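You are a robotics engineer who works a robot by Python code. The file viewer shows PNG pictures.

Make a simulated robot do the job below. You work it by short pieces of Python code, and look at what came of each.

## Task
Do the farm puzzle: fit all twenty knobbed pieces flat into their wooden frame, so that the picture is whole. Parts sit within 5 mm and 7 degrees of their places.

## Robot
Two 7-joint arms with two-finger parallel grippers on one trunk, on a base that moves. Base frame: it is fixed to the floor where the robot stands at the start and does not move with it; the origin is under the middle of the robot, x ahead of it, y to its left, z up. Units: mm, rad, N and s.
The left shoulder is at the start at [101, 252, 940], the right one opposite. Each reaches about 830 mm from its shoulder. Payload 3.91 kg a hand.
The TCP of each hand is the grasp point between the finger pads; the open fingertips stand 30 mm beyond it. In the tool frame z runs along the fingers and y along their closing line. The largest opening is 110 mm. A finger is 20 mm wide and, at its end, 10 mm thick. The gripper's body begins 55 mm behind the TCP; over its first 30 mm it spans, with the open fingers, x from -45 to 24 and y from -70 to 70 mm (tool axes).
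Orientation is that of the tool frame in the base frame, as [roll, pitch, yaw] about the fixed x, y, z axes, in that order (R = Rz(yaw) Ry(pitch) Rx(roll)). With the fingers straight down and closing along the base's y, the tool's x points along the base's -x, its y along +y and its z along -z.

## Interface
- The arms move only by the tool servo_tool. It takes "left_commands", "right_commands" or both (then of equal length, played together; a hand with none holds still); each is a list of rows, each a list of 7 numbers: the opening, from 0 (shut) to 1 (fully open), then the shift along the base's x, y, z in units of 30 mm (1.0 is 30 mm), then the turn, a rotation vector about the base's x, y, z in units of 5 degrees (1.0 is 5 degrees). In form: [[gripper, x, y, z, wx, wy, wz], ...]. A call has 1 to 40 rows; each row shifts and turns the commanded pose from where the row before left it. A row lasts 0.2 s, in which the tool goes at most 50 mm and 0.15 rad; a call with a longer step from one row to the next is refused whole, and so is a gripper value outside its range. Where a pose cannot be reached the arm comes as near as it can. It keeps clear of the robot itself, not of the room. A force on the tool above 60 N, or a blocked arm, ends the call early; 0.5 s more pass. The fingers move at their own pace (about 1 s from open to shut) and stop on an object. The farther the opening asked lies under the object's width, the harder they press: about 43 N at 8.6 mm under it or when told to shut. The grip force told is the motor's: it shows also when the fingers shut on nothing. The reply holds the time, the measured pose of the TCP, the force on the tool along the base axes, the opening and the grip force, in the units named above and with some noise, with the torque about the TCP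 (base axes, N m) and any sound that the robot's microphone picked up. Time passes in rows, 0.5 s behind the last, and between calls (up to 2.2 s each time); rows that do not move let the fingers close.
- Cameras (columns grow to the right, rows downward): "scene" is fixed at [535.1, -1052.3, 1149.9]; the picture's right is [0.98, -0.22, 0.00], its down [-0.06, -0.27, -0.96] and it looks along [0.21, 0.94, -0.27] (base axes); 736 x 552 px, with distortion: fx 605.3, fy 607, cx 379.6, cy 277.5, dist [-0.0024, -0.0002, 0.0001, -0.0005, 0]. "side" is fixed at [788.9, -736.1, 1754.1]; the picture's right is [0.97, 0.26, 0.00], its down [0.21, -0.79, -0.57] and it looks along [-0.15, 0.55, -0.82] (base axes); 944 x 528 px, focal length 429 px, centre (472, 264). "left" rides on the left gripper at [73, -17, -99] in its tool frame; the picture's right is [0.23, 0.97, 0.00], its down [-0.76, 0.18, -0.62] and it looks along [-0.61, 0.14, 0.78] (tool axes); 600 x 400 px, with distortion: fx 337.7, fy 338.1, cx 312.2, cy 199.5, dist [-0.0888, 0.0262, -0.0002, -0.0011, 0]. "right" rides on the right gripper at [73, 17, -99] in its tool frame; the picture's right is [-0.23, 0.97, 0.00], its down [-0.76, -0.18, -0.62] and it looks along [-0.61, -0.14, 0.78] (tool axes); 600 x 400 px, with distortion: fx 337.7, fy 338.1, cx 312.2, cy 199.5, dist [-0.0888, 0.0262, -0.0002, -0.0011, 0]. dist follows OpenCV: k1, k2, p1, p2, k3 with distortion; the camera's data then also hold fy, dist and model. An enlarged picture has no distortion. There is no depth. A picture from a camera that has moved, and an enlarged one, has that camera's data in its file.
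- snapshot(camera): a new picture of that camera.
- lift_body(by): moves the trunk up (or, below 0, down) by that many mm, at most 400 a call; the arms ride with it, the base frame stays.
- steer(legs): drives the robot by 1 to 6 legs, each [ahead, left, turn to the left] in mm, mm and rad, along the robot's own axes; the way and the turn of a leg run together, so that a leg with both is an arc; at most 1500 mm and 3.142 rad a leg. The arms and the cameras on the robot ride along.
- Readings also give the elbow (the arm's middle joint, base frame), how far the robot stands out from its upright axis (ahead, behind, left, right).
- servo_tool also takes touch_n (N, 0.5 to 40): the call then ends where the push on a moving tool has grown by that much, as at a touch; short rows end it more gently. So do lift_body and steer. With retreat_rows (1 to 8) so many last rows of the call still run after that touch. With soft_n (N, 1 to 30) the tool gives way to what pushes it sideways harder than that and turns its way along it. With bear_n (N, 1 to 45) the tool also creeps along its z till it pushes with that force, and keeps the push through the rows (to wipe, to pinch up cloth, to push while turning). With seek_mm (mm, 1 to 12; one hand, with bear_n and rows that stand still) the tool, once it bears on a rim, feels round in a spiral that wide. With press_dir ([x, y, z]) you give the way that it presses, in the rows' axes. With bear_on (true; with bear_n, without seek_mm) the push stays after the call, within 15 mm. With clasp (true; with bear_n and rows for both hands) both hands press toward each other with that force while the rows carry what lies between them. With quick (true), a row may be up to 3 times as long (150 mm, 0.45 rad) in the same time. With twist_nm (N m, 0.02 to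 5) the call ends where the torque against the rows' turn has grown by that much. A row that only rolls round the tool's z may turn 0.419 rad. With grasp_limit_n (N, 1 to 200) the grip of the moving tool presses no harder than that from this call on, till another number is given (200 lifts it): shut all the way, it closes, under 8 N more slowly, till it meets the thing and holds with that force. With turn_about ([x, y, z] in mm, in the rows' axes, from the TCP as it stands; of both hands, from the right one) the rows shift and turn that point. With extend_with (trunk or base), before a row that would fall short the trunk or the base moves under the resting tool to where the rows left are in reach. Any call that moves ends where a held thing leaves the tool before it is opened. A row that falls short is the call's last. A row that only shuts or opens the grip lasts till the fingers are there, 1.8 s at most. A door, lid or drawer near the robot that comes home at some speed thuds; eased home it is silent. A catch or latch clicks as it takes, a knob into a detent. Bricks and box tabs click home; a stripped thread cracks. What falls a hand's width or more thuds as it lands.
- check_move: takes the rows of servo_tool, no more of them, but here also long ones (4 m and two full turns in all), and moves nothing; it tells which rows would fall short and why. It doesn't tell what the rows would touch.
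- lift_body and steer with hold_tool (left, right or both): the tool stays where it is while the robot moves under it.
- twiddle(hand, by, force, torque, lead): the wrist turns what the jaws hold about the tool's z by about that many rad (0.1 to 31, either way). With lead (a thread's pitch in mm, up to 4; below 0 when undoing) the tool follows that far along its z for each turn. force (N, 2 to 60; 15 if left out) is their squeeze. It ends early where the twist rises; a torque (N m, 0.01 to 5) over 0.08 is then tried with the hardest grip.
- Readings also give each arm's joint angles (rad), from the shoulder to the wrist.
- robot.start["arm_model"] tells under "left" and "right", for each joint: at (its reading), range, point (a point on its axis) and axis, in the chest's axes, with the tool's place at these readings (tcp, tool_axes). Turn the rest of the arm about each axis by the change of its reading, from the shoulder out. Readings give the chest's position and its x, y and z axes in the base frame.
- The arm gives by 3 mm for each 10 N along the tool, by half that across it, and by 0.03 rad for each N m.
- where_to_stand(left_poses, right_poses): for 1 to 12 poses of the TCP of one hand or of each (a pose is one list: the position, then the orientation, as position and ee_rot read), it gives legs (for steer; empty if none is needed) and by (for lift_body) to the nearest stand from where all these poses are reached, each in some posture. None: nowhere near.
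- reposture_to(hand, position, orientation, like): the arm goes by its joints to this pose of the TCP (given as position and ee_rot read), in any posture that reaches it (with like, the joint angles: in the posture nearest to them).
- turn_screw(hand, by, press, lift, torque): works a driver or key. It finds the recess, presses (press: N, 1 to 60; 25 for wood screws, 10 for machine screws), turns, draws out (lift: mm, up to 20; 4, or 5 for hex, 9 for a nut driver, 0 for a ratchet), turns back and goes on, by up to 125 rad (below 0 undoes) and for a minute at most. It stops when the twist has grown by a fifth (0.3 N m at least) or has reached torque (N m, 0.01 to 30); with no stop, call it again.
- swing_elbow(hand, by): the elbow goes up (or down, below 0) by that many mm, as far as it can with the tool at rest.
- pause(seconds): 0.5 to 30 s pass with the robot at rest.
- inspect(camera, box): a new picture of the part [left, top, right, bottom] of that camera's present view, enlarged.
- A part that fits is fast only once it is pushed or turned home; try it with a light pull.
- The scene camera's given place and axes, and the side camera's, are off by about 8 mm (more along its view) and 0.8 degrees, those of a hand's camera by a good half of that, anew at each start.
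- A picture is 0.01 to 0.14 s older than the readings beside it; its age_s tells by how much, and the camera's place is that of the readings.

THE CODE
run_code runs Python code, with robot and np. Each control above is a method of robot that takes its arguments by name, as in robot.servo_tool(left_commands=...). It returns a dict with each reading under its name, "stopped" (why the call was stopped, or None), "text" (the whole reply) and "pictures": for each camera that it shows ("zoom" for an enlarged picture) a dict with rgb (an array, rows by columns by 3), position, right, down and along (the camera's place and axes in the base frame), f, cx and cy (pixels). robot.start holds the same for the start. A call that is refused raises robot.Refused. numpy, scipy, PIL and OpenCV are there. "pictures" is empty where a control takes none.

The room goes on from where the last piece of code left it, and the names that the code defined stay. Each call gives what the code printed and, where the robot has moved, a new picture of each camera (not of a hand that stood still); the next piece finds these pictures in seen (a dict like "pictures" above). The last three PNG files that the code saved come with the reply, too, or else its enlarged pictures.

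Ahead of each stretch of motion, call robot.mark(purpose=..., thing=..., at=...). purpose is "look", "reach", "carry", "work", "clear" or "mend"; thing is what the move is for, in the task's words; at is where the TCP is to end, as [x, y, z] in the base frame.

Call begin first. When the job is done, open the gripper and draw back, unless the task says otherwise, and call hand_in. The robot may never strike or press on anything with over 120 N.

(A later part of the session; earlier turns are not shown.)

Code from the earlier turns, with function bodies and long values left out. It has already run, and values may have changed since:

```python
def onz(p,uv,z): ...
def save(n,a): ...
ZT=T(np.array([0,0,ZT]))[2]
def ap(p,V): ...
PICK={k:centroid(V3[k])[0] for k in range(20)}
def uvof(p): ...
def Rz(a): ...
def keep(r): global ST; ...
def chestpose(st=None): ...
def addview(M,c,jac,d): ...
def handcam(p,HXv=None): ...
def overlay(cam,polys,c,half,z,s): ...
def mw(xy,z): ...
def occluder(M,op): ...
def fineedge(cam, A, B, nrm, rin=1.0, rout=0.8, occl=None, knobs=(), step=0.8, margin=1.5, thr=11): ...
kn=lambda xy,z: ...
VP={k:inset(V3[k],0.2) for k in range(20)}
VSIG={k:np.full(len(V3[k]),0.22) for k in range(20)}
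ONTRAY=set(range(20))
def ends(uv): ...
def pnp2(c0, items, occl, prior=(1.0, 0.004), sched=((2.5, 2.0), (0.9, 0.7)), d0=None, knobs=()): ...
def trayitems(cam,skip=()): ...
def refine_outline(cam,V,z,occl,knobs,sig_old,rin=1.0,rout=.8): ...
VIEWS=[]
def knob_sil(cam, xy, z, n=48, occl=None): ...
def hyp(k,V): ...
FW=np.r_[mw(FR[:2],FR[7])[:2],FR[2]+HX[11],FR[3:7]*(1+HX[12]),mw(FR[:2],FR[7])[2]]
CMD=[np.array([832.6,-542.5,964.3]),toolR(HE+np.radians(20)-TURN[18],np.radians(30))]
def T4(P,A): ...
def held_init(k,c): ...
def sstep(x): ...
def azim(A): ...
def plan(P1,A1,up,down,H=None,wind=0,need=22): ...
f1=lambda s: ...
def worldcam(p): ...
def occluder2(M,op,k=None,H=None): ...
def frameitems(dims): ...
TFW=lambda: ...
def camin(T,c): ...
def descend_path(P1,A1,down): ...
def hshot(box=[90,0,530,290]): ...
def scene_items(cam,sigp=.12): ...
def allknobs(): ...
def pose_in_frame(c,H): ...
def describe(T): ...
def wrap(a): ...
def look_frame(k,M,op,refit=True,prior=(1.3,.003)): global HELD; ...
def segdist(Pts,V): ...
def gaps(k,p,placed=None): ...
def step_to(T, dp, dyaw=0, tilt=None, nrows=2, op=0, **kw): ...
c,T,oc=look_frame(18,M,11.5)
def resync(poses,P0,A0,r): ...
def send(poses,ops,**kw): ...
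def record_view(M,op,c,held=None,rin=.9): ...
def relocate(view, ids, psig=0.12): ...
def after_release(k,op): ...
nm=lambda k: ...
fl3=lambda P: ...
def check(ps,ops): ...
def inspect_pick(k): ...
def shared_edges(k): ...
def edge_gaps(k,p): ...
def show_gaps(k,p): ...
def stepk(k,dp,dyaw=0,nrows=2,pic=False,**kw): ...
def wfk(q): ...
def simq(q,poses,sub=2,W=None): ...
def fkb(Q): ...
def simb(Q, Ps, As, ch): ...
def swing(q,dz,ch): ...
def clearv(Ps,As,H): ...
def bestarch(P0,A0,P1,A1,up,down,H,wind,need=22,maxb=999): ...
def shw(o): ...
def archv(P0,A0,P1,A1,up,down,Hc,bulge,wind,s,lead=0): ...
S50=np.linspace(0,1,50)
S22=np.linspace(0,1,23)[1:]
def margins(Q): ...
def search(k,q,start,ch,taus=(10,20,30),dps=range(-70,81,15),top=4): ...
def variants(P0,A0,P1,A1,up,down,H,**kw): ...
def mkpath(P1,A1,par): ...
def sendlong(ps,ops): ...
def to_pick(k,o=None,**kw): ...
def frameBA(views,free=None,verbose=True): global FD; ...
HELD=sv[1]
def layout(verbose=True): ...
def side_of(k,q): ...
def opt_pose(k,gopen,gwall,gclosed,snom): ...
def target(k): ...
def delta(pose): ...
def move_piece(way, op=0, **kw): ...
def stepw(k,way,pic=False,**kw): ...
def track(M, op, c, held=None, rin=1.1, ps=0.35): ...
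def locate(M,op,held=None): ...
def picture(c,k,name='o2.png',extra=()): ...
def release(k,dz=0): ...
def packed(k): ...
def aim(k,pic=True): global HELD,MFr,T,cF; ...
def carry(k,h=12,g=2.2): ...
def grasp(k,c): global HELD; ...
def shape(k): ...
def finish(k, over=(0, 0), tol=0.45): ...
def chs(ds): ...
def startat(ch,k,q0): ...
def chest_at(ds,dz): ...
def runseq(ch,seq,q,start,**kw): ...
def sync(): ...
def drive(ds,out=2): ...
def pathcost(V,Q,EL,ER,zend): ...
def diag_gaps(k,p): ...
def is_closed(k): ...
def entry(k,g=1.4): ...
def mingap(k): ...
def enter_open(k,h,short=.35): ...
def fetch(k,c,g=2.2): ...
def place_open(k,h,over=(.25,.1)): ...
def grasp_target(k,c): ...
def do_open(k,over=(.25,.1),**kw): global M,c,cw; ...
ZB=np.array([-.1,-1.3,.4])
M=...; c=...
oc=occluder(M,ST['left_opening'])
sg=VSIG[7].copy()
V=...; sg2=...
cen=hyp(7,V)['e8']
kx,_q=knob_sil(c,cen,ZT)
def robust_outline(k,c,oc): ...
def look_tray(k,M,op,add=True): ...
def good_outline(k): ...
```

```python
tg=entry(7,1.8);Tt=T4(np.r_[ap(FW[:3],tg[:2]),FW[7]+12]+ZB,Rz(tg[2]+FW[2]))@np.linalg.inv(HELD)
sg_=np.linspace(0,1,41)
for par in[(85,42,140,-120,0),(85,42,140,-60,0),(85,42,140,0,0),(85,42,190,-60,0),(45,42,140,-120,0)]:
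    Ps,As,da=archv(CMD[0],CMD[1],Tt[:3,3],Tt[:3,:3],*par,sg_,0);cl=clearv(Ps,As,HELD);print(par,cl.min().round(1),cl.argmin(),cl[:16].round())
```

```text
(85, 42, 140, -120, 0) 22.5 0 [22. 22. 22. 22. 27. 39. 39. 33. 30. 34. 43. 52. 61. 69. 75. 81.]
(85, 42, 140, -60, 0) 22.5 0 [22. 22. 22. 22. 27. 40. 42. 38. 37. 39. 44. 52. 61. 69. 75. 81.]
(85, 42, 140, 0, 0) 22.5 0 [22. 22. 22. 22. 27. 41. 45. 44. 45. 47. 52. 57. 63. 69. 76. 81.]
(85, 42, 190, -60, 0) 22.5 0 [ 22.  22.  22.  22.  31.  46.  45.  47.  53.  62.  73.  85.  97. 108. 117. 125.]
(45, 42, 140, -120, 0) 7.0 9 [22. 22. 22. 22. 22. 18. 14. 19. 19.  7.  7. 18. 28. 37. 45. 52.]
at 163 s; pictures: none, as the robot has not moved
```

```python
def _variants(P0,A0,P1,A1,up,down,H,bulges=(40,0,-60,-120),leads=(0,-.9,.9)):
    out=[];d=wrap(azim(A1)-azim(A0))
    for wind in ({0,-int(np.sign(d))} if abs(d)>1.8 else {0}):
        for b in bulges:
            for Hc in(15,40,65,90,115,140,None):
                if Hc is None: break
                Ps,As,da=archv(P0,A0,P1,A1,up,down,Hc,b,wind,S50);cl=clearv(Ps,As,H)
                if cl[4:-4].min()>=min(24,cl[0]-1,cl[-1]-1): break
            if Hc is None: continue
            for lead in (leads if abs(da)>.7 else (0,)):
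                Ps,As,da=archv(P0,A0,P1,A1,up,down,Hc,b,wind,S22,lead)
                if lead and clearv(Ps,As,H)[2:-2].min()<min(20,cl[0]-1,cl[-1]-1): continue
                dP=np.linalg.norm(np.diff(np.vstack([P0,Ps]),axis=0),axis=1);dA=np.abs(da)*np.diff(np.r_[0,(lambda w:w+lead*np.sin(np.pi*w)/np.pi)(sstep((S22-.08)/.84))])
                out.append(dict(par=(up,down,Hc,b,wind),lead=lead,Ps=Ps,As=As,da=round(np.degrees(da)),rows=float(np.maximum(dP/46,dA/.14).sum())))
    return out
V_=variants(CMD[0],CMD[1],Tt[:3,3],Tt[:3,:3],45,42,HELD);print([(v['par'],v['lead'],round(clearv(v['Ps'],v['As'],HELD)[4:].min())) for v in V_])
if carry(7,g=1.8):
    out=aim(7);print(is_closed(7));print(show_gaps(7,describe(T)[0][[0,1,3]]));print('entry',delta(entry(7,1.5)),show_gaps(7,entry(7,1.5)))
```

```text
[((45, 42, 140, 40, 0), 0, 41), ((45, 42, 140, 40, 0), -0.9, 42), ((45, 42, 140, 40, 0), 0.9, 41), ((85, 42, 90, 40, 0), 0, 39), ((85, 42, 90, 40, 0), -0.9, 39), ((85, 42, 90, 40, 0), 0.9, 39), ((85, 42, 90, 0, 0), 0, 30), ((85, 42, 90, 0, 0), -0.9, 31), ((85, 42, 90, 0, 0), 0.9, 30), ((85, 42, 115, -60, 0), 0, 29), ((85, 42, 115, -60, 0), -0.9, 30), ((85, 42, 115, -60, 0), 0.9, 29), ((85, 42, 115, -120, 0), 0, 22), ((85, 42, 115, -120, 0), -0.9, 23), ((85, 42, 115, -120, 0), 0.9, 22), ((85, 42, 90, 40, -1), 0, 38), ((85, 42, 90, 40, -1), -0.9, 39), ((85, 42, 90, 40, -1), 0.9, 39), ((85, 42, 90, 0, -1), 0, 30), ((85, 42, 90, 0, -1), -0.9, 30), ((85, 42, 90, 0, -1), 0.9, 30), ((85, 42, 115, -60, -1), 0, 29), ((85, 42, 115, -60, -1), -0.9, 29), ((85, 42, 115, -60, -1), 0.9, 29), ((85, 42, 115, -120, -1), 0, 22), ((85, 42, 115, -120, -1), -0.9, 22), ((85, 42, 115, -120, -1), 0.9, 22)]
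path (85, 42, 90, 0, 0, 0) turn 139 rows 26 margin 0.24 elbow 1154.0
t 168.8 pos [955.3, 177.7, 880.6] F [-0.2, -0.3, -0.7] op 11.4 grip 42.9 q [1.7, 1.435, -1.824, 0.88, -1.709, 1.473, 2.225] []
held d [-0.03  0.06 -0.03] [0.0007 0.0001 0.0012] edges [1, 2, 3, 4, 6] res 0.009 0.02 sd [0.035 0.035 0.105 0.004 0.004 0.001]
tracked {5: ([-0.02, 0.15], 0.01)} of [14, 15, 5] res 0.031 0.5
to target [0.3  0.07] 0.17 h 12.17 tilt [-0.0029 -0.0037] gaps {'right': 1.17, 14: 2.5, 15: 0.4, 5: 1.8} act-cmd [ 1.71  0.99 -0.2 ] -0.28
(False, True)
[(15, [0.42, 0.42]), (15, [0.52, 0.41]), (5, [2.38, 2.41]), (5, [2.64, 1.87]), ('right', [1.23, 1.17])]
entry [-1.07598524  0.41942014  0.00364894] [(15, [1.48, 1.58]), (15, [1.56, 1.54]), (5, [1.69, 1.8]), (5, [2.55, 1.87]), ('right', [1.56, 1.66])]
at 169 s; pictures: scene, left, side, o2.png
```

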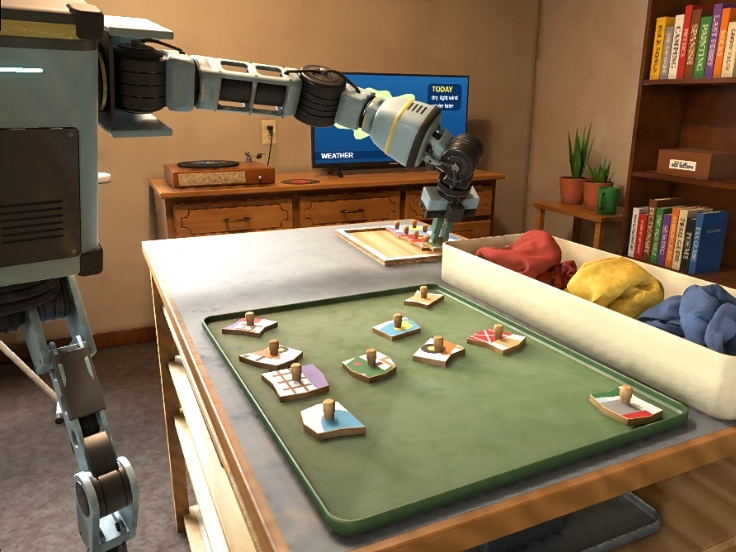

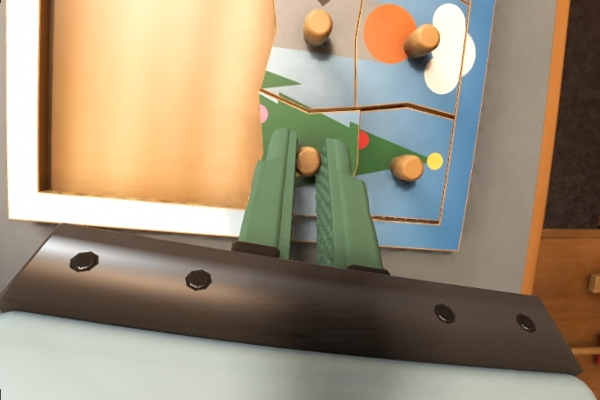

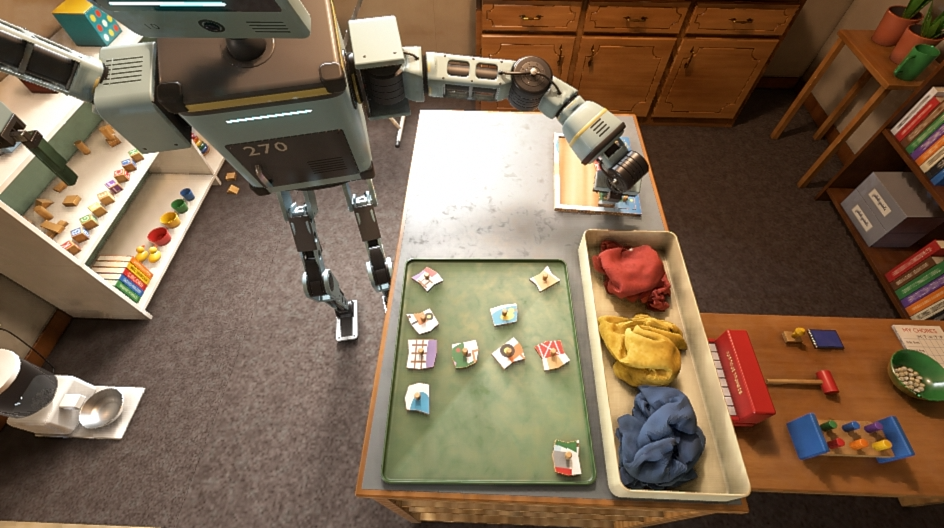

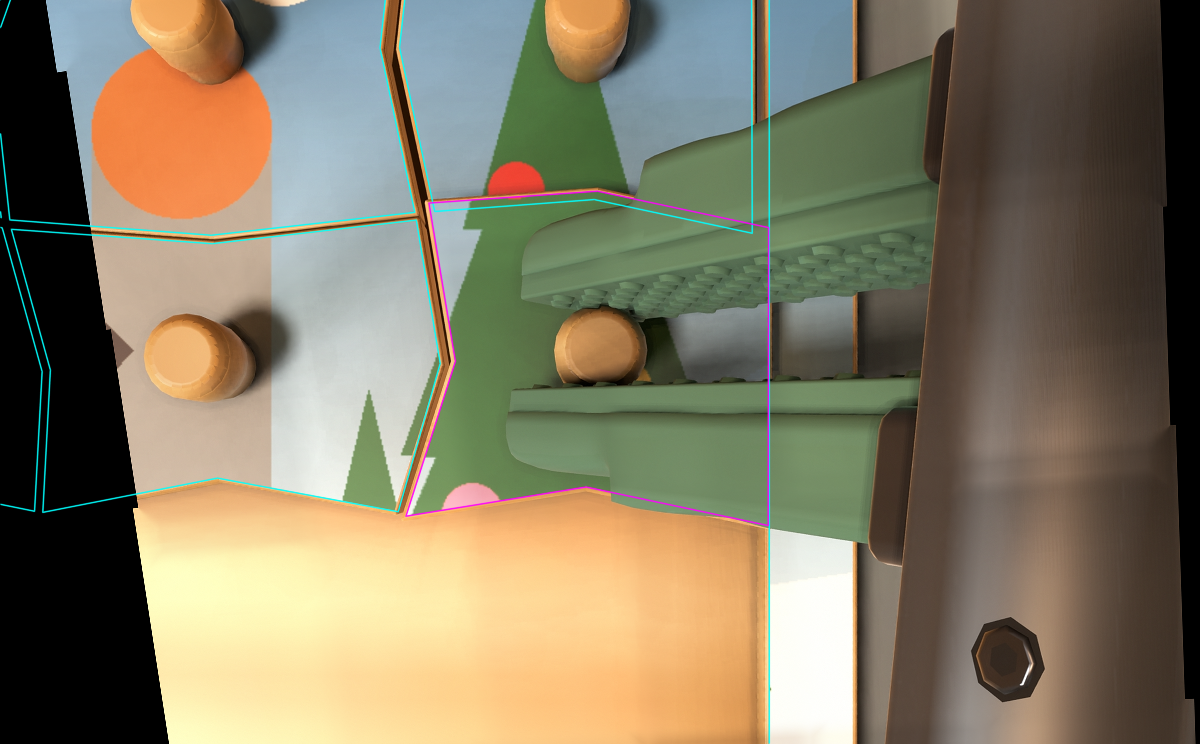

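```python
err,h,tl=enter_open(7,out[1],short=np.array([.35,-.2]))
if h<5: cw=finish(7,over=(.25,0))
```

```text
t 169.8 pos [955.4, 180.1, 874.6] F [-0.1, -0.8, 0.1] op 11.4 grip 43.3 q [1.672, 1.419, -1.829, 0.853, -1.684, 1.45, 2.225] []
held d [-0.   -0.   -0.02] [0.0007 0.0002 0.0004] edges [1, 2, 3, 4, 6] res 0.009 0.02 sd [0.035 0.035 0.105 0.004 0.004 0.001]
tracked {} of [14, 15, 5] res 0.036 0.56
to target [ 0.09 -1.16] -0.37 h 3.71 tilt [-0.002  -0.0036] gaps {'right': 2.21, 14: 1.09, 15: 0.2, 5: 0.87} act-cmd [1.12 2.13 1.33] 0.07
cmd [ 0.8   0.08 -9.97] 0.17 act [ 0.21  1.23 -8.45] 0.54
t 170.6 pos [956.2, 178.3, 870.9] F [-0.7, -0.3, 0.6] op 11.4 grip 42.7 q [1.665, 1.414, -1.831, 0.855, -1.682, 1.442, 2.225] []
held d [ 0.  0. -0.] [0.0004 0.0002 0.0002] edges [1, 2, 3, 4, 6] res 0.009 0.02 sd [0.035 0.035 0.105 0.004 0.004 0.001]
tracked {} of [14, 15, 5] res 0.034 0.53
to target [0.02 0.23] 0.14 h 0.49 tilt [-0.0017 -0.0031] gaps {'right': 1.01, 14: 2.64, 15: 0.09, 5: 1.89} act-cmd [0.95 1.66 1.87] -0.08
cmd [ 0.27 -0.92 -3.76] -0.37 act [ 0.09 -1.39 -3.23] -0.51
t 171.1 pos [956.3, 178.6, 870.9] F [0.6, 1.1, 0.1] op 26.5 grip 0.0 q [1.665, 1.414, -1.831, 0.853, -1.682, 1.442, 2.225] []
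tracked {7: ([-0.21, -0.03], -0.03)} of [14, 15, 5, 7] res 0.037 0.53
released 7 off nominal [0.6  0.66] -0.21 [(15, [0.31, 0.33]), (15, [0.46, 0.37]), (5, [2.61, 2.63]), (5, [2.8, 2.04]), ('right', [1.03, 0.98])]
at 171 s; pictures: scene, left, side, o3.png
```

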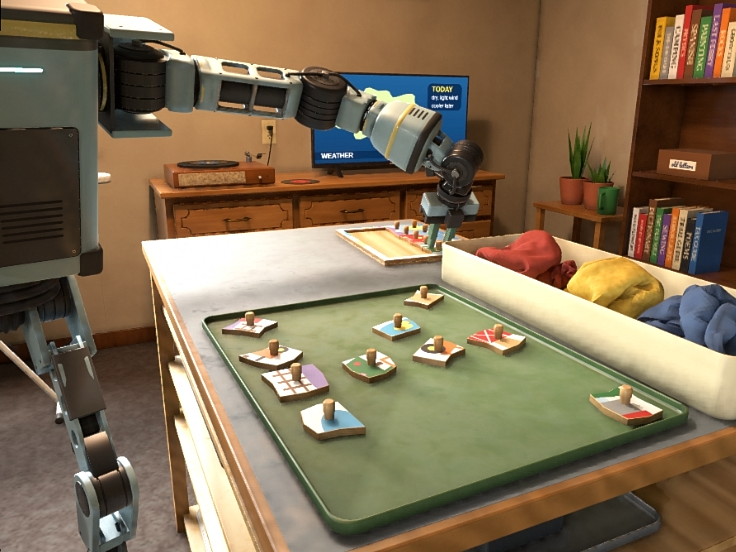

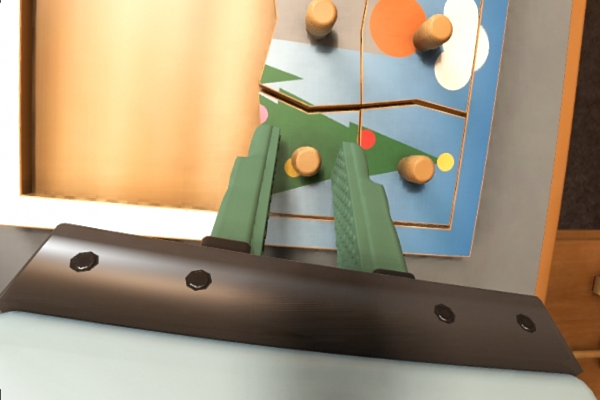

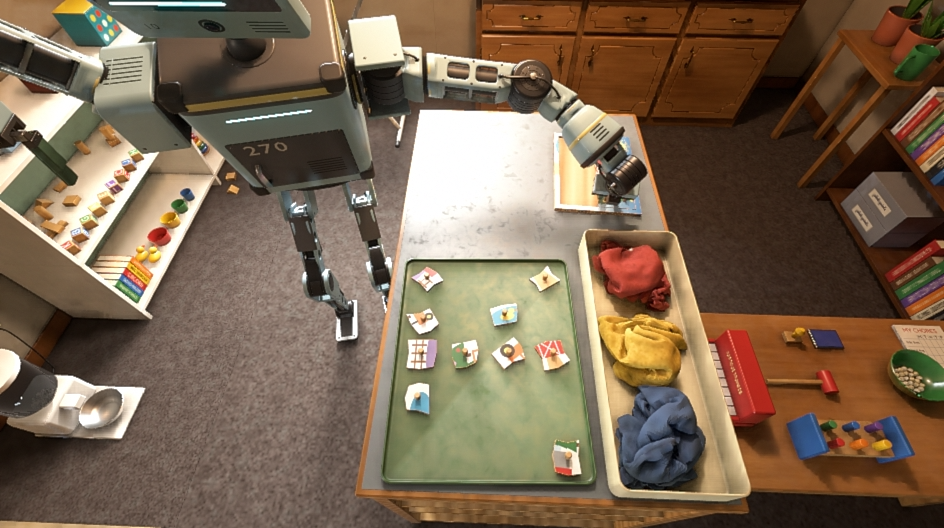

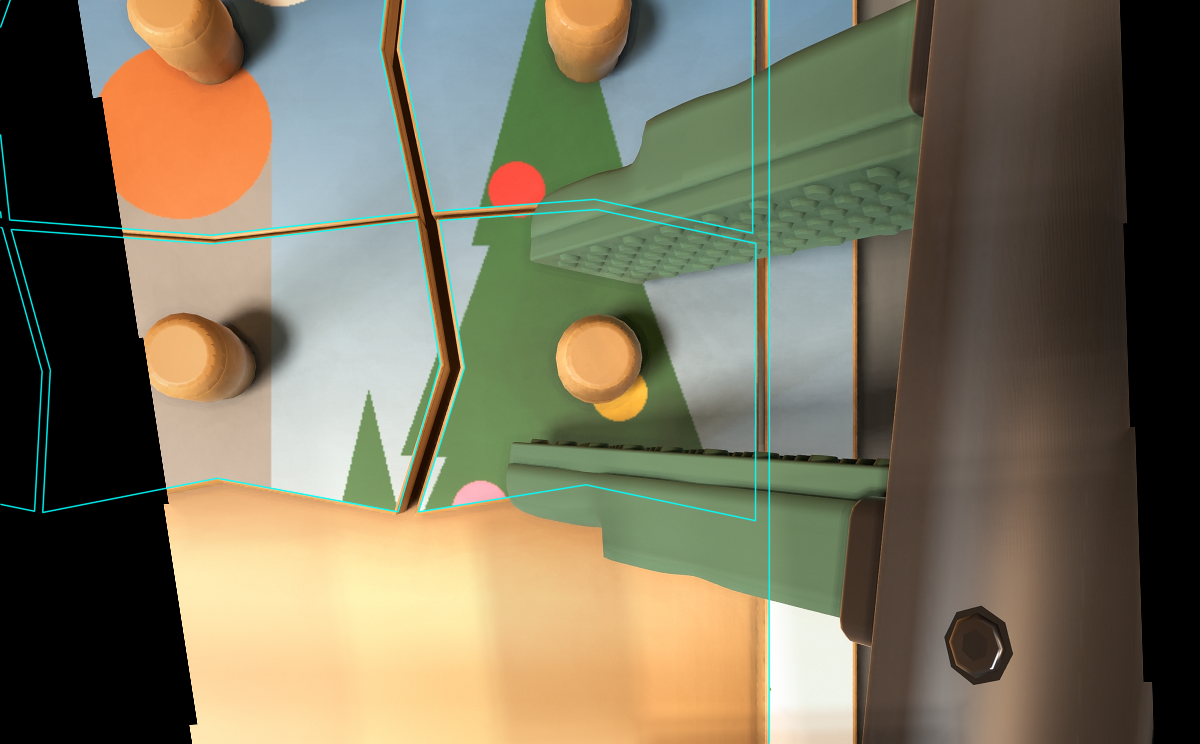

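```python
k=8
os_=search(k,ST['left_joint angles'],(CMD[0].copy(),CMD[1].copy()),chestpose(),taus=(0,10,20,30),dps=range(-80,81,20),top=4)
for o in os_: print(shw(o))
ok=do_open(8,o=os_[0]);print(ok)
```

```text
{'tau': 20, 'dp': 0, 'go': (36, 15, 40, 40, 0, 0.9), 'back': (45, 50, 15, -60, 0, 0), 'turn': (-75, -5), 'cb': 334, 'margin': 0.2, 'j': 2, 'ez': (1117, 1163), 'j4': (1.25, 1.37), 'cost': 2.35}
{'tau': 20, 'dp': 0, 'go': (36, 15, 40, 40, 0, 0), 'back': (45, 50, 15, -60, 0, 0), 'turn': (-75, -5), 'cb': 334, 'margin': 0.18, 'j': 6, 'ez': (1121, 1156), 'j4': (1.25, 1.37), 'cost': 2.37}
{'tau': 20, 'dp': 20, 'go': (36, 15, 40, 40, 0, 0.9), 'back': (45, 50, 15, 0, 0, 0), 'turn': (-55, -5), 'cb': 333, 'margin': 0.18, 'j': 6, 'ez': (1117, 1171), 'j4': (1.09, 1.39), 'cost': 2.37}
{'tau': 20, 'dp': 20, 'go': (36, 15, 40, 40, 0, 0.9), 'back': (45, 50, 15, -60, 0, 0), 'turn': (-55, -5), 'cb': 333, 'margin': 0.18, 'j': 6, 'ez': (1117, 1167), 'j4': (1.09, 1.39), 'cost': 2.37}
8 {'tau': 20, 'dp': 0, 'go': (36, 15, 40, 40, 0, 0.9), 'back': (45, 50, 15, -60, 0, 0), 'turn': (-75, -5), 'cb': 334, 'margin': 0.2, 'j': 2, 'ez': (1117, 1163), 'j4': (1.25, 1.37), 'cost': 2.35}
path (36, 15, 40, 40, 0, 0.9) turn -75 rows 20 margin 0.24 elbow 1141.0
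t 175.5 pos [576.7, -388.5, 913.7] F [0.0, 0.1, -0.1] op 74.2 grip 0.1 q [1.857, 0.428, -1.693, 1.311, -1.871, 1.632, 2.325] []
pnp [-0.22 -1.47  1.31] [ 0.001   0.0005 -0.0004] 19 0.109 knob moved [0.19 0.13] seen-model [0.22 0.06] [(38, -0.0, -0.05), (38, -0.03, 0.04), (34, -0.28, 0.01), (34, -0.26, -0.35), (27, 0.1, 0.04), (33, 0.12, 0.03), (78, -0.04, 0.12)]
cam-cmd [ 0.81  0.79 -0.34] [ 0.0023  0.0005 -0.    ] seen-cmd [ 0.53 -0.53  0.96] [ 0.0033  0.001  -0.0004]
t 177.4 pos [576.2, -387.7, 866.9] F [-0.2, 0.8, 0.5] op 11.3 grip 43.2 q [1.785, 0.405, -1.716, 1.264, -1.915, 1.566, 2.33] []
held d [ 0.81  0.3  -1.38] [ 0.0001 -0.0006 -0.0021] edges [0, 1, 3, 4, 5, 6] res 0.009 0.03 sd [0.026 0.031 0.095 0.003 0.003 0.001]
knob in tool [ 0.33 -0.04 24.59]
path (45, 42, 15, -60, 0, 0) turn -5 rows 25 margin 0.19 elbow 1128.0
t 182.9 pos [861.3, 413.8, 884.4] F [1.5, -0.3, 0.0] op 11.3 grip 42.8 q [2.014, 2.356, -1.923, 1.401, -1.719, 0.934, 0.452] []
held d [-0.02  0.   -0.03] [ 0.0011  0.0006 -0.0004] edges [0, 1, 3, 4, 5, 6] res 0.009 0.02 sd [0.023 0.03  0.079 0.003 0.003 0.001]
tracked {17: ([0.27, -0.32], -0.06), 16: ([-0.03, -0.6], 0.01), 14: ([0.01, -0.49], 0.11), 13: ([0.45, -0.3], 0.11), 1: ([-0.32, -0.4], 0.08), 2: ([-0.03, -0.49], 0.0), 5: ([0.02, -0.66], -0.01)} of [17, 16, 14, 13, 1, 2, 5] res 0.045 0.26
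to target [1.91 2.49] -0.1 h 13.56 tilt [-0.0055 -0.0041] gaps {'left': 2.59, 13: 1.68, 1: 1.33} act-cmd [1.27 0.85 1.19] 0.18
t 184.1 pos [863.0, 415.8, 873.7] F [-0.5, 0.4, 0.1] op 11.3 grip 42.7 q [2.032, 2.346, -1.955, 1.375, -1.716, 0.911, 0.442] []
held d [-0.   -0.   -0.01] [ 0.0007  0.0002 -0.0003] edges [0, 1, 3, 4, 5, 6] res 0.009 0.02 sd [0.023 0.03  0.079 0.003 0.003 0.001]
tracked {13: ([-0.05, -0.03], -0.17)} of [17, 16, 13, 1, 2, 5] res 0.045 0.26
to target [0.28 1.25] -0.02 h 2.78 tilt [-0.0053 -0.0046] gaps {'left': 1.37, 13: 0.25, 1: 0.2} act-cmd [0.72 0.22 1.77] 0.19
cmd [  2.14   1.87 -11.36] -0.1 act [  1.59   1.24 -10.78] -0.11
STOPPED stopped in row 2 (left hand): the force on the tool changed by as much as was asked; the commanded pose now li
t 185.2 pos [863.5, 416.3, 871.4] F [1.0, -1.5, 0.0] op 11.3 grip 42.3 q [2.037, 2.344, -1.962, 1.368, -1.714, 0.906, 0.436] []
held d [ 0.   -0.02  0.01] [ 0.0002 -0.0001 -0.0005] edges [0, 1, 3, 4, 5, 6] res 0.008 0.02 sd [0.023 0.03  0.079 0.003 0.003 0.001]
tracked {} of [17, 16, 13, 1, 2, 5] res 0.048 0.27
to target [0.03 0.06] -0.05 h 0.27 tilt [-0.006 -0.004] gaps {'left': 0.2, 13: 0.1, 1: 0.26} act-cmd [ 0.83  0.78 -0.19] 0.26
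cmd [ 0.43  1.08 -2.83] -0.02 act [ 0.37  1.19 -2.5 ] 0.04
t 185.8 pos [862.5, 417.1, 872.3] F [-0.3, -0.2, -1.1] op 26.4 grip 0.1 q [2.037, 2.344, -1.962, 1.365, -1.712, 0.906, 0.433] []
tracked {} of [17, 16, 13, 1, 2, 5, 8] res 0.041 0.28
released 8 off nominal [1.48 0.2 ] 0.09 [(13, [0.16, 0.2]), (13, [0.09, 0.2]), ('left', [0.19, 0.19])]
True
at 186 s; pictures: scene, left, side, o1.png, o2.png, o3.png
```

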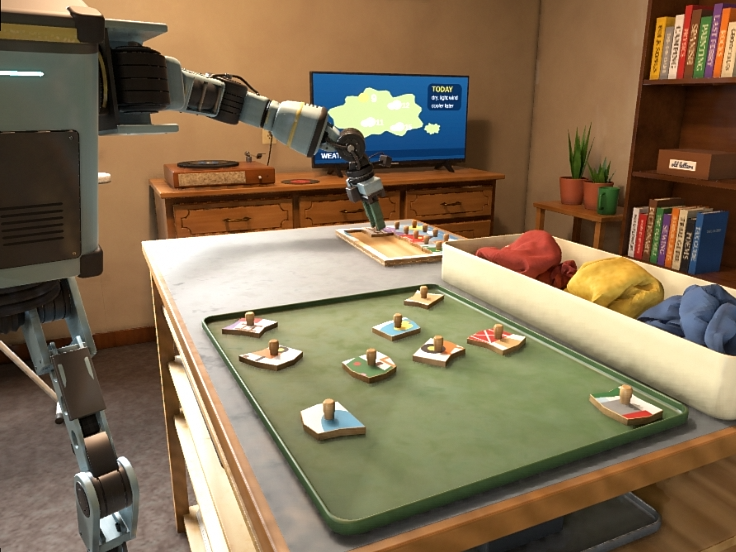

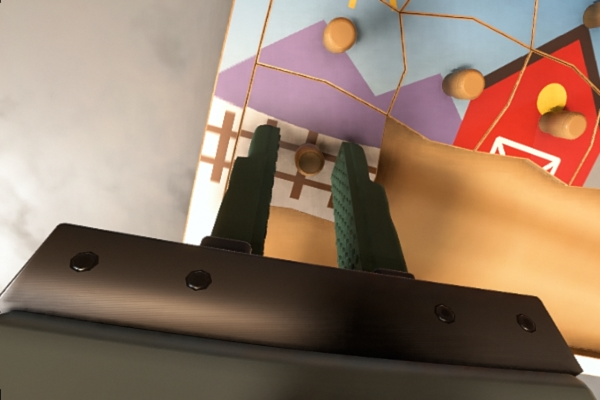

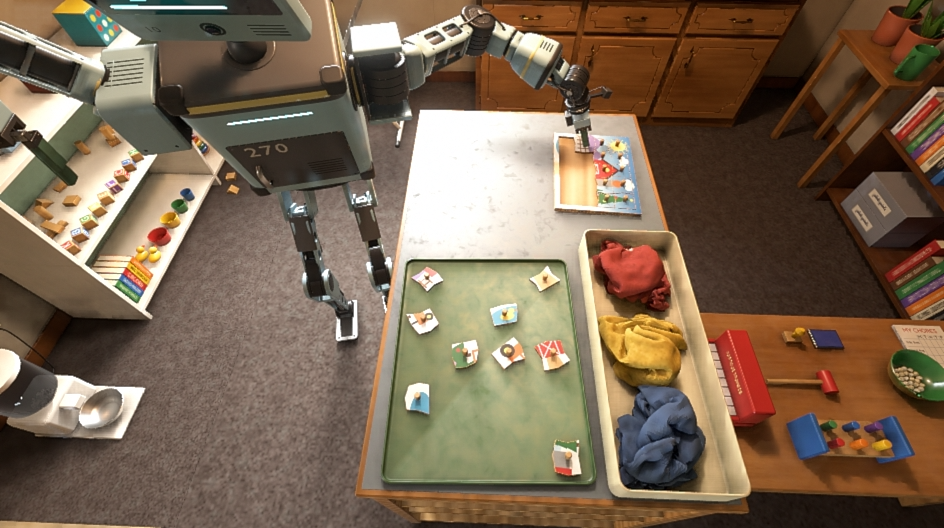

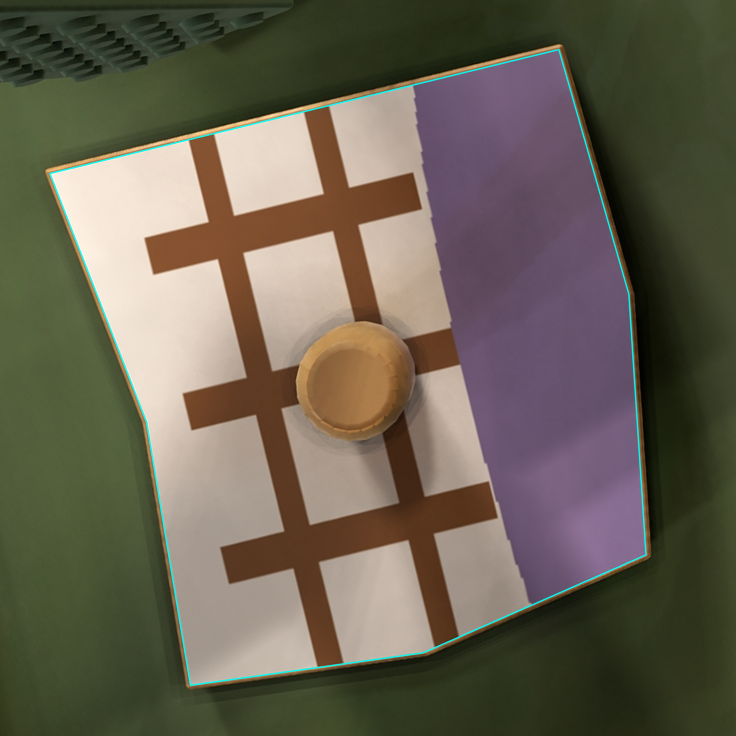

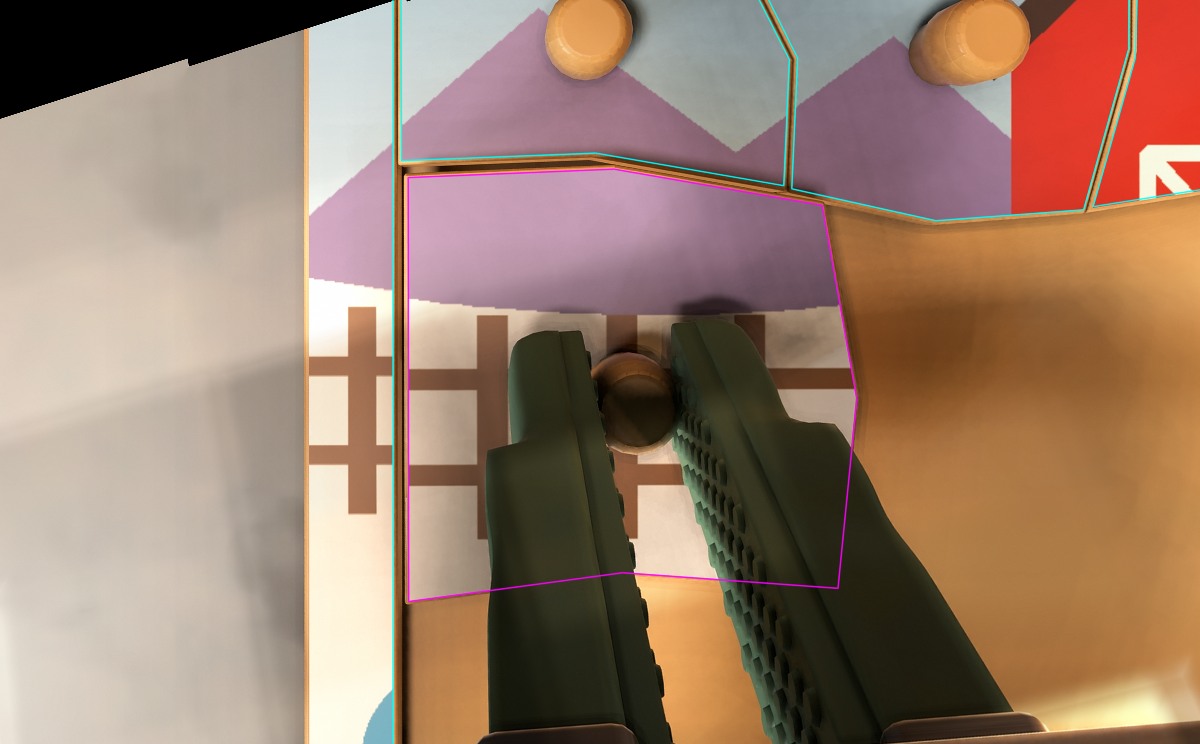

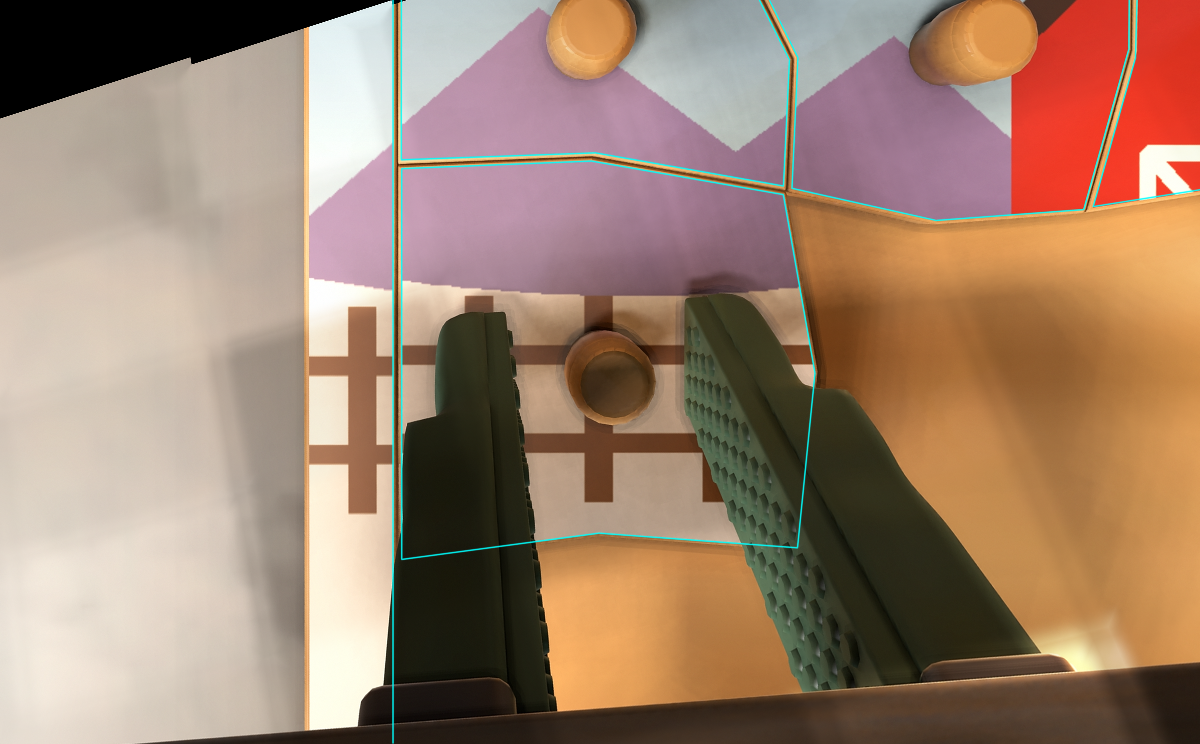

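```python
k=0
os_=search(k,ST['left_joint angles'],(CMD[0].copy(),CMD[1].copy()),chestpose(),taus=(0,10,20,30),dps=range(-80,81,20),top=4)
for o in os_: print(shw(o))
print({kk:uvof(mw(PICK[kk],ZT)[:2]).round() for kk in ONTRAY})
```

```text
{'tau': 30, 'dp': 60, 'go': (36, 15, 15, -120, 0, 0), 'back': (45, 50, 65, -120, 1, 0), 'turn': (-160, 220), 'cb': 229, 'margin': 0.19, 'j': 2, 'ez': (1122, 1122), 'j4': (2.07, 1.48), 'cost': 2.82}
{'tau': 30, 'dp': 40, 'go': (36, 15, 15, -120, -1, 0), 'back': (45, 50, 65, -120, 1, 0), 'turn': (-180, 220), 'cb': 239, 'margin': 0.19, 'j': 2, 'ez': (1116, 1116), 'j4': (1.94, 1.6), 'cost': 2.85}
{'tau': 30, 'dp': 40, 'go': (36, 15, 15, -120, -1, 0), 'back': (45, 50, 15, -60, 1, 0), 'turn': (-180, 220), 'cb': 239, 'margin': 0.19, 'j': 2, 'ez': (1109, 1109), 'j4': (1.94, 1.6), 'cost': 2.87}
{'tau': 30, 'dp': 80, 'go': (36, 15, 15, -120, 0, 0), 'back': (45, 50, 65, -120, 1, 0), 'turn': (-140, 220), 'cb': 236, 'margin': 0.18, 'j': 4, 'ez': (1132, 1132), 'j4': (2.2, 1.3), 'cost': 2.88}
{0: array([  85., -302.]), 3: array([ 381., -294.]), 4: array([  87., -420.]), 6: array([ 279., -398.]), 9: array([ 189., -501.]), 10: array([ 287., -499.]), 11: array([ 386., -496.]), 12: array([  92., -604.]), 19: array([ 400., -711.])}
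at 186 s; pictures: none, as the robot has not moved
```

```python
ok=do_open(0,o=os_[0]);print(ok)
```

```text
0 {'tau': 30, 'dp': 60, 'go': (36, 15, 15, -120, 0, 0), 'back': (45, 50, 65, -120, 1, 0), 'turn': (-160, 220), 'cb': 229, 'margin': 0.19, 'j': 2, 'ez': (1122, 1122), 'j4': (2.07, 1.48), 'cost': 2.82}
path (36, 15, 15, -120, 0, 0) turn -160 rows 24 margin 0.19 elbow 1156.0
t 191.1 pos [546.6, -183.0, 911.4] F [-0.2, -0.1, -0.4] op 74.5 grip 0.0 q [1.948, 1.316, -1.918, 2.121, -1.361, 0.88, -0.834] []
pnp [-0.09  0.2   0.93] [ 0.0009 -0.0008 -0.0003] 13 0.136 knob moved [-0.2   0.31] seen-model [-0.02 -0.02] [(28, -0.18, -0.08), (33, -0.26, 0.16), (32, 0.12, -0.42), (25, -0.13, -0.03), (29, -0.32, 0.05), (34, -0.02, -0.05), (35, 0.02, -0.03), (28, -0.13, 0.01)]
cam-cmd [0.33 0.58 0.27] [0.0015 0.0022 0.0008] seen-cmd [0.35 0.89 1.22] [0.0024 0.0014 0.0006]
t 193.1 pos [545.6, -182.9, 867.2] F [0.3, 0.2, -0.3] op 11.3 grip 42.7 q [1.848, 1.272, -1.946, 2.066, -1.408, 0.78, -0.867] []
held d [ 0.02  0.05 -2.37] [-0.0003  0.0002  0.0003] edges [0, 1, 2, 3, 5, 7] res 0.011 0.03 sd [0.032 0.029 0.123 0.004 0.004 0.001]
knob in tool [-1.23  0.03 25.03]
path (45, 42, 65, -120, 1, 0) turn 220 rows 34 margin 0.31 elbow 1137.0
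t 200.4 pos [872.9, 346.9, 883.8] F [0.3, 0.1, -0.4] op 11.2 grip 42.6 q [2.217, 2.135, -2.04, 1.484, -2.21, 1.445, 1.869] []
held d [ 0.09  0.05 -0.04] [-0.     -0.0002  0.0009] edges [0, 1, 2, 3, 5, 7] res 0.011 0.02 sd [0.031 0.028 0.095 0.004 0.003 0.001]
tracked {18: ([0.05, -0.22], -0.11), 16: ([-0.13, 0.03], -0.03), 8: ([0.24, 0.16], -0.25)} of [18, 17, 16, 14, 13, 1, 2, 5, 8] res 0.055 0.4
to target [0.61 2.67] -0.04 h 11.53 tilt [-0.0005 -0.0027] gaps {13: 3.05, 1: 0.13, 2: 1.21, 8: 2.62} act-cmd [ 2.36  1.37 -0.83] -0.08
t 201.5 pos [874.4, 350.2, 873.2] F [0.4, 0.4, -0.7] op 11.2 grip 42.9 q [2.222, 2.129, -2.07, 1.466, -2.208, 1.419, 1.874] []
held d [-0.01  0.   -0.02] [-0.     -0.      0.0002] edges [0, 1, 2, 3, 5, 7] res 0.01 0.02 sd [0.031 0.028 0.095 0.004 0.003 0.001]
tracked {} of [18, 17, 16, 14, 13, 1, 2, 5, 8] res 0.056 0.38
to target [0.1  1.28] -0.02 h 2.64 tilt [-0.0003 -0.003 ] gaps {13: 1.58, 1: -0.07, 2: 0.63, 8: 1.35} act-cmd [ 1.34  0.4  -0.37] -0.08
cmd [ 1.49  2.36 -9.33] -0.04 act [ 0.49  1.39 -8.9 ] -0.03
STOPPED stopped in row 2 (left hand): the force on the tool changed by as much as was asked; the commanded pose now li
t 202.7 pos [874.1, 349.3, 868.7] F [0.9, -0.4, 0.8] op 11.2 grip 43.0 q [2.224, 2.128, -2.077, 1.461, -2.208, 1.41, 1.874] []
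held d [-0.04  0.04  0.02] [-0.0001  0.0005  0.0005] edges [0, 1, 2, 3, 5, 7] res 0.01 0.02 sd [0.031 0.028 0.095 0.004 0.003 0.001]
tracked {8: ([-0.2, -0.01], 0.02)} of [18, 17, 16, 14, 13, 1, 2, 5, 8] res 0.059 0.36
to target [-0.22  0.4 ] -0.07 h -0.75 tilt [-0.0006 -0.0037] gaps {13: 0.59, 1: -0.19, 2: 0.14, 8: 0.49} act-cmd [ 1.34  0.19 -1.09] -0.02
cmd [ 0.28  1.1  -2.69] -0.02 act [ 0.33  0.88 -3.39] 0.07
t 203.4 pos [874.8, 350.1, 869.3] F [-0.2, 0.2, 0.3] op 26.2 grip 0.0 q [2.225, 2.126, -2.08, 1.454, -2.206, 1.405, 1.873] []
tracked {0: ([-0.21, 0.31], -0.06)} of [18, 17, 16, 14, 13, 1, 2, 5, 8, 0] res 0.059 0.49
released 0 off nominal [1.42 0.89] -0.04 [(1, [0.1, 0.28]), (8, [0.26, 0.29]), (8, [0.24, 0.28]), (1, [0.11, 0.17])]
True
at 203 s; pictures: scene, left, side, o1.png, o2.png, o3.png
```

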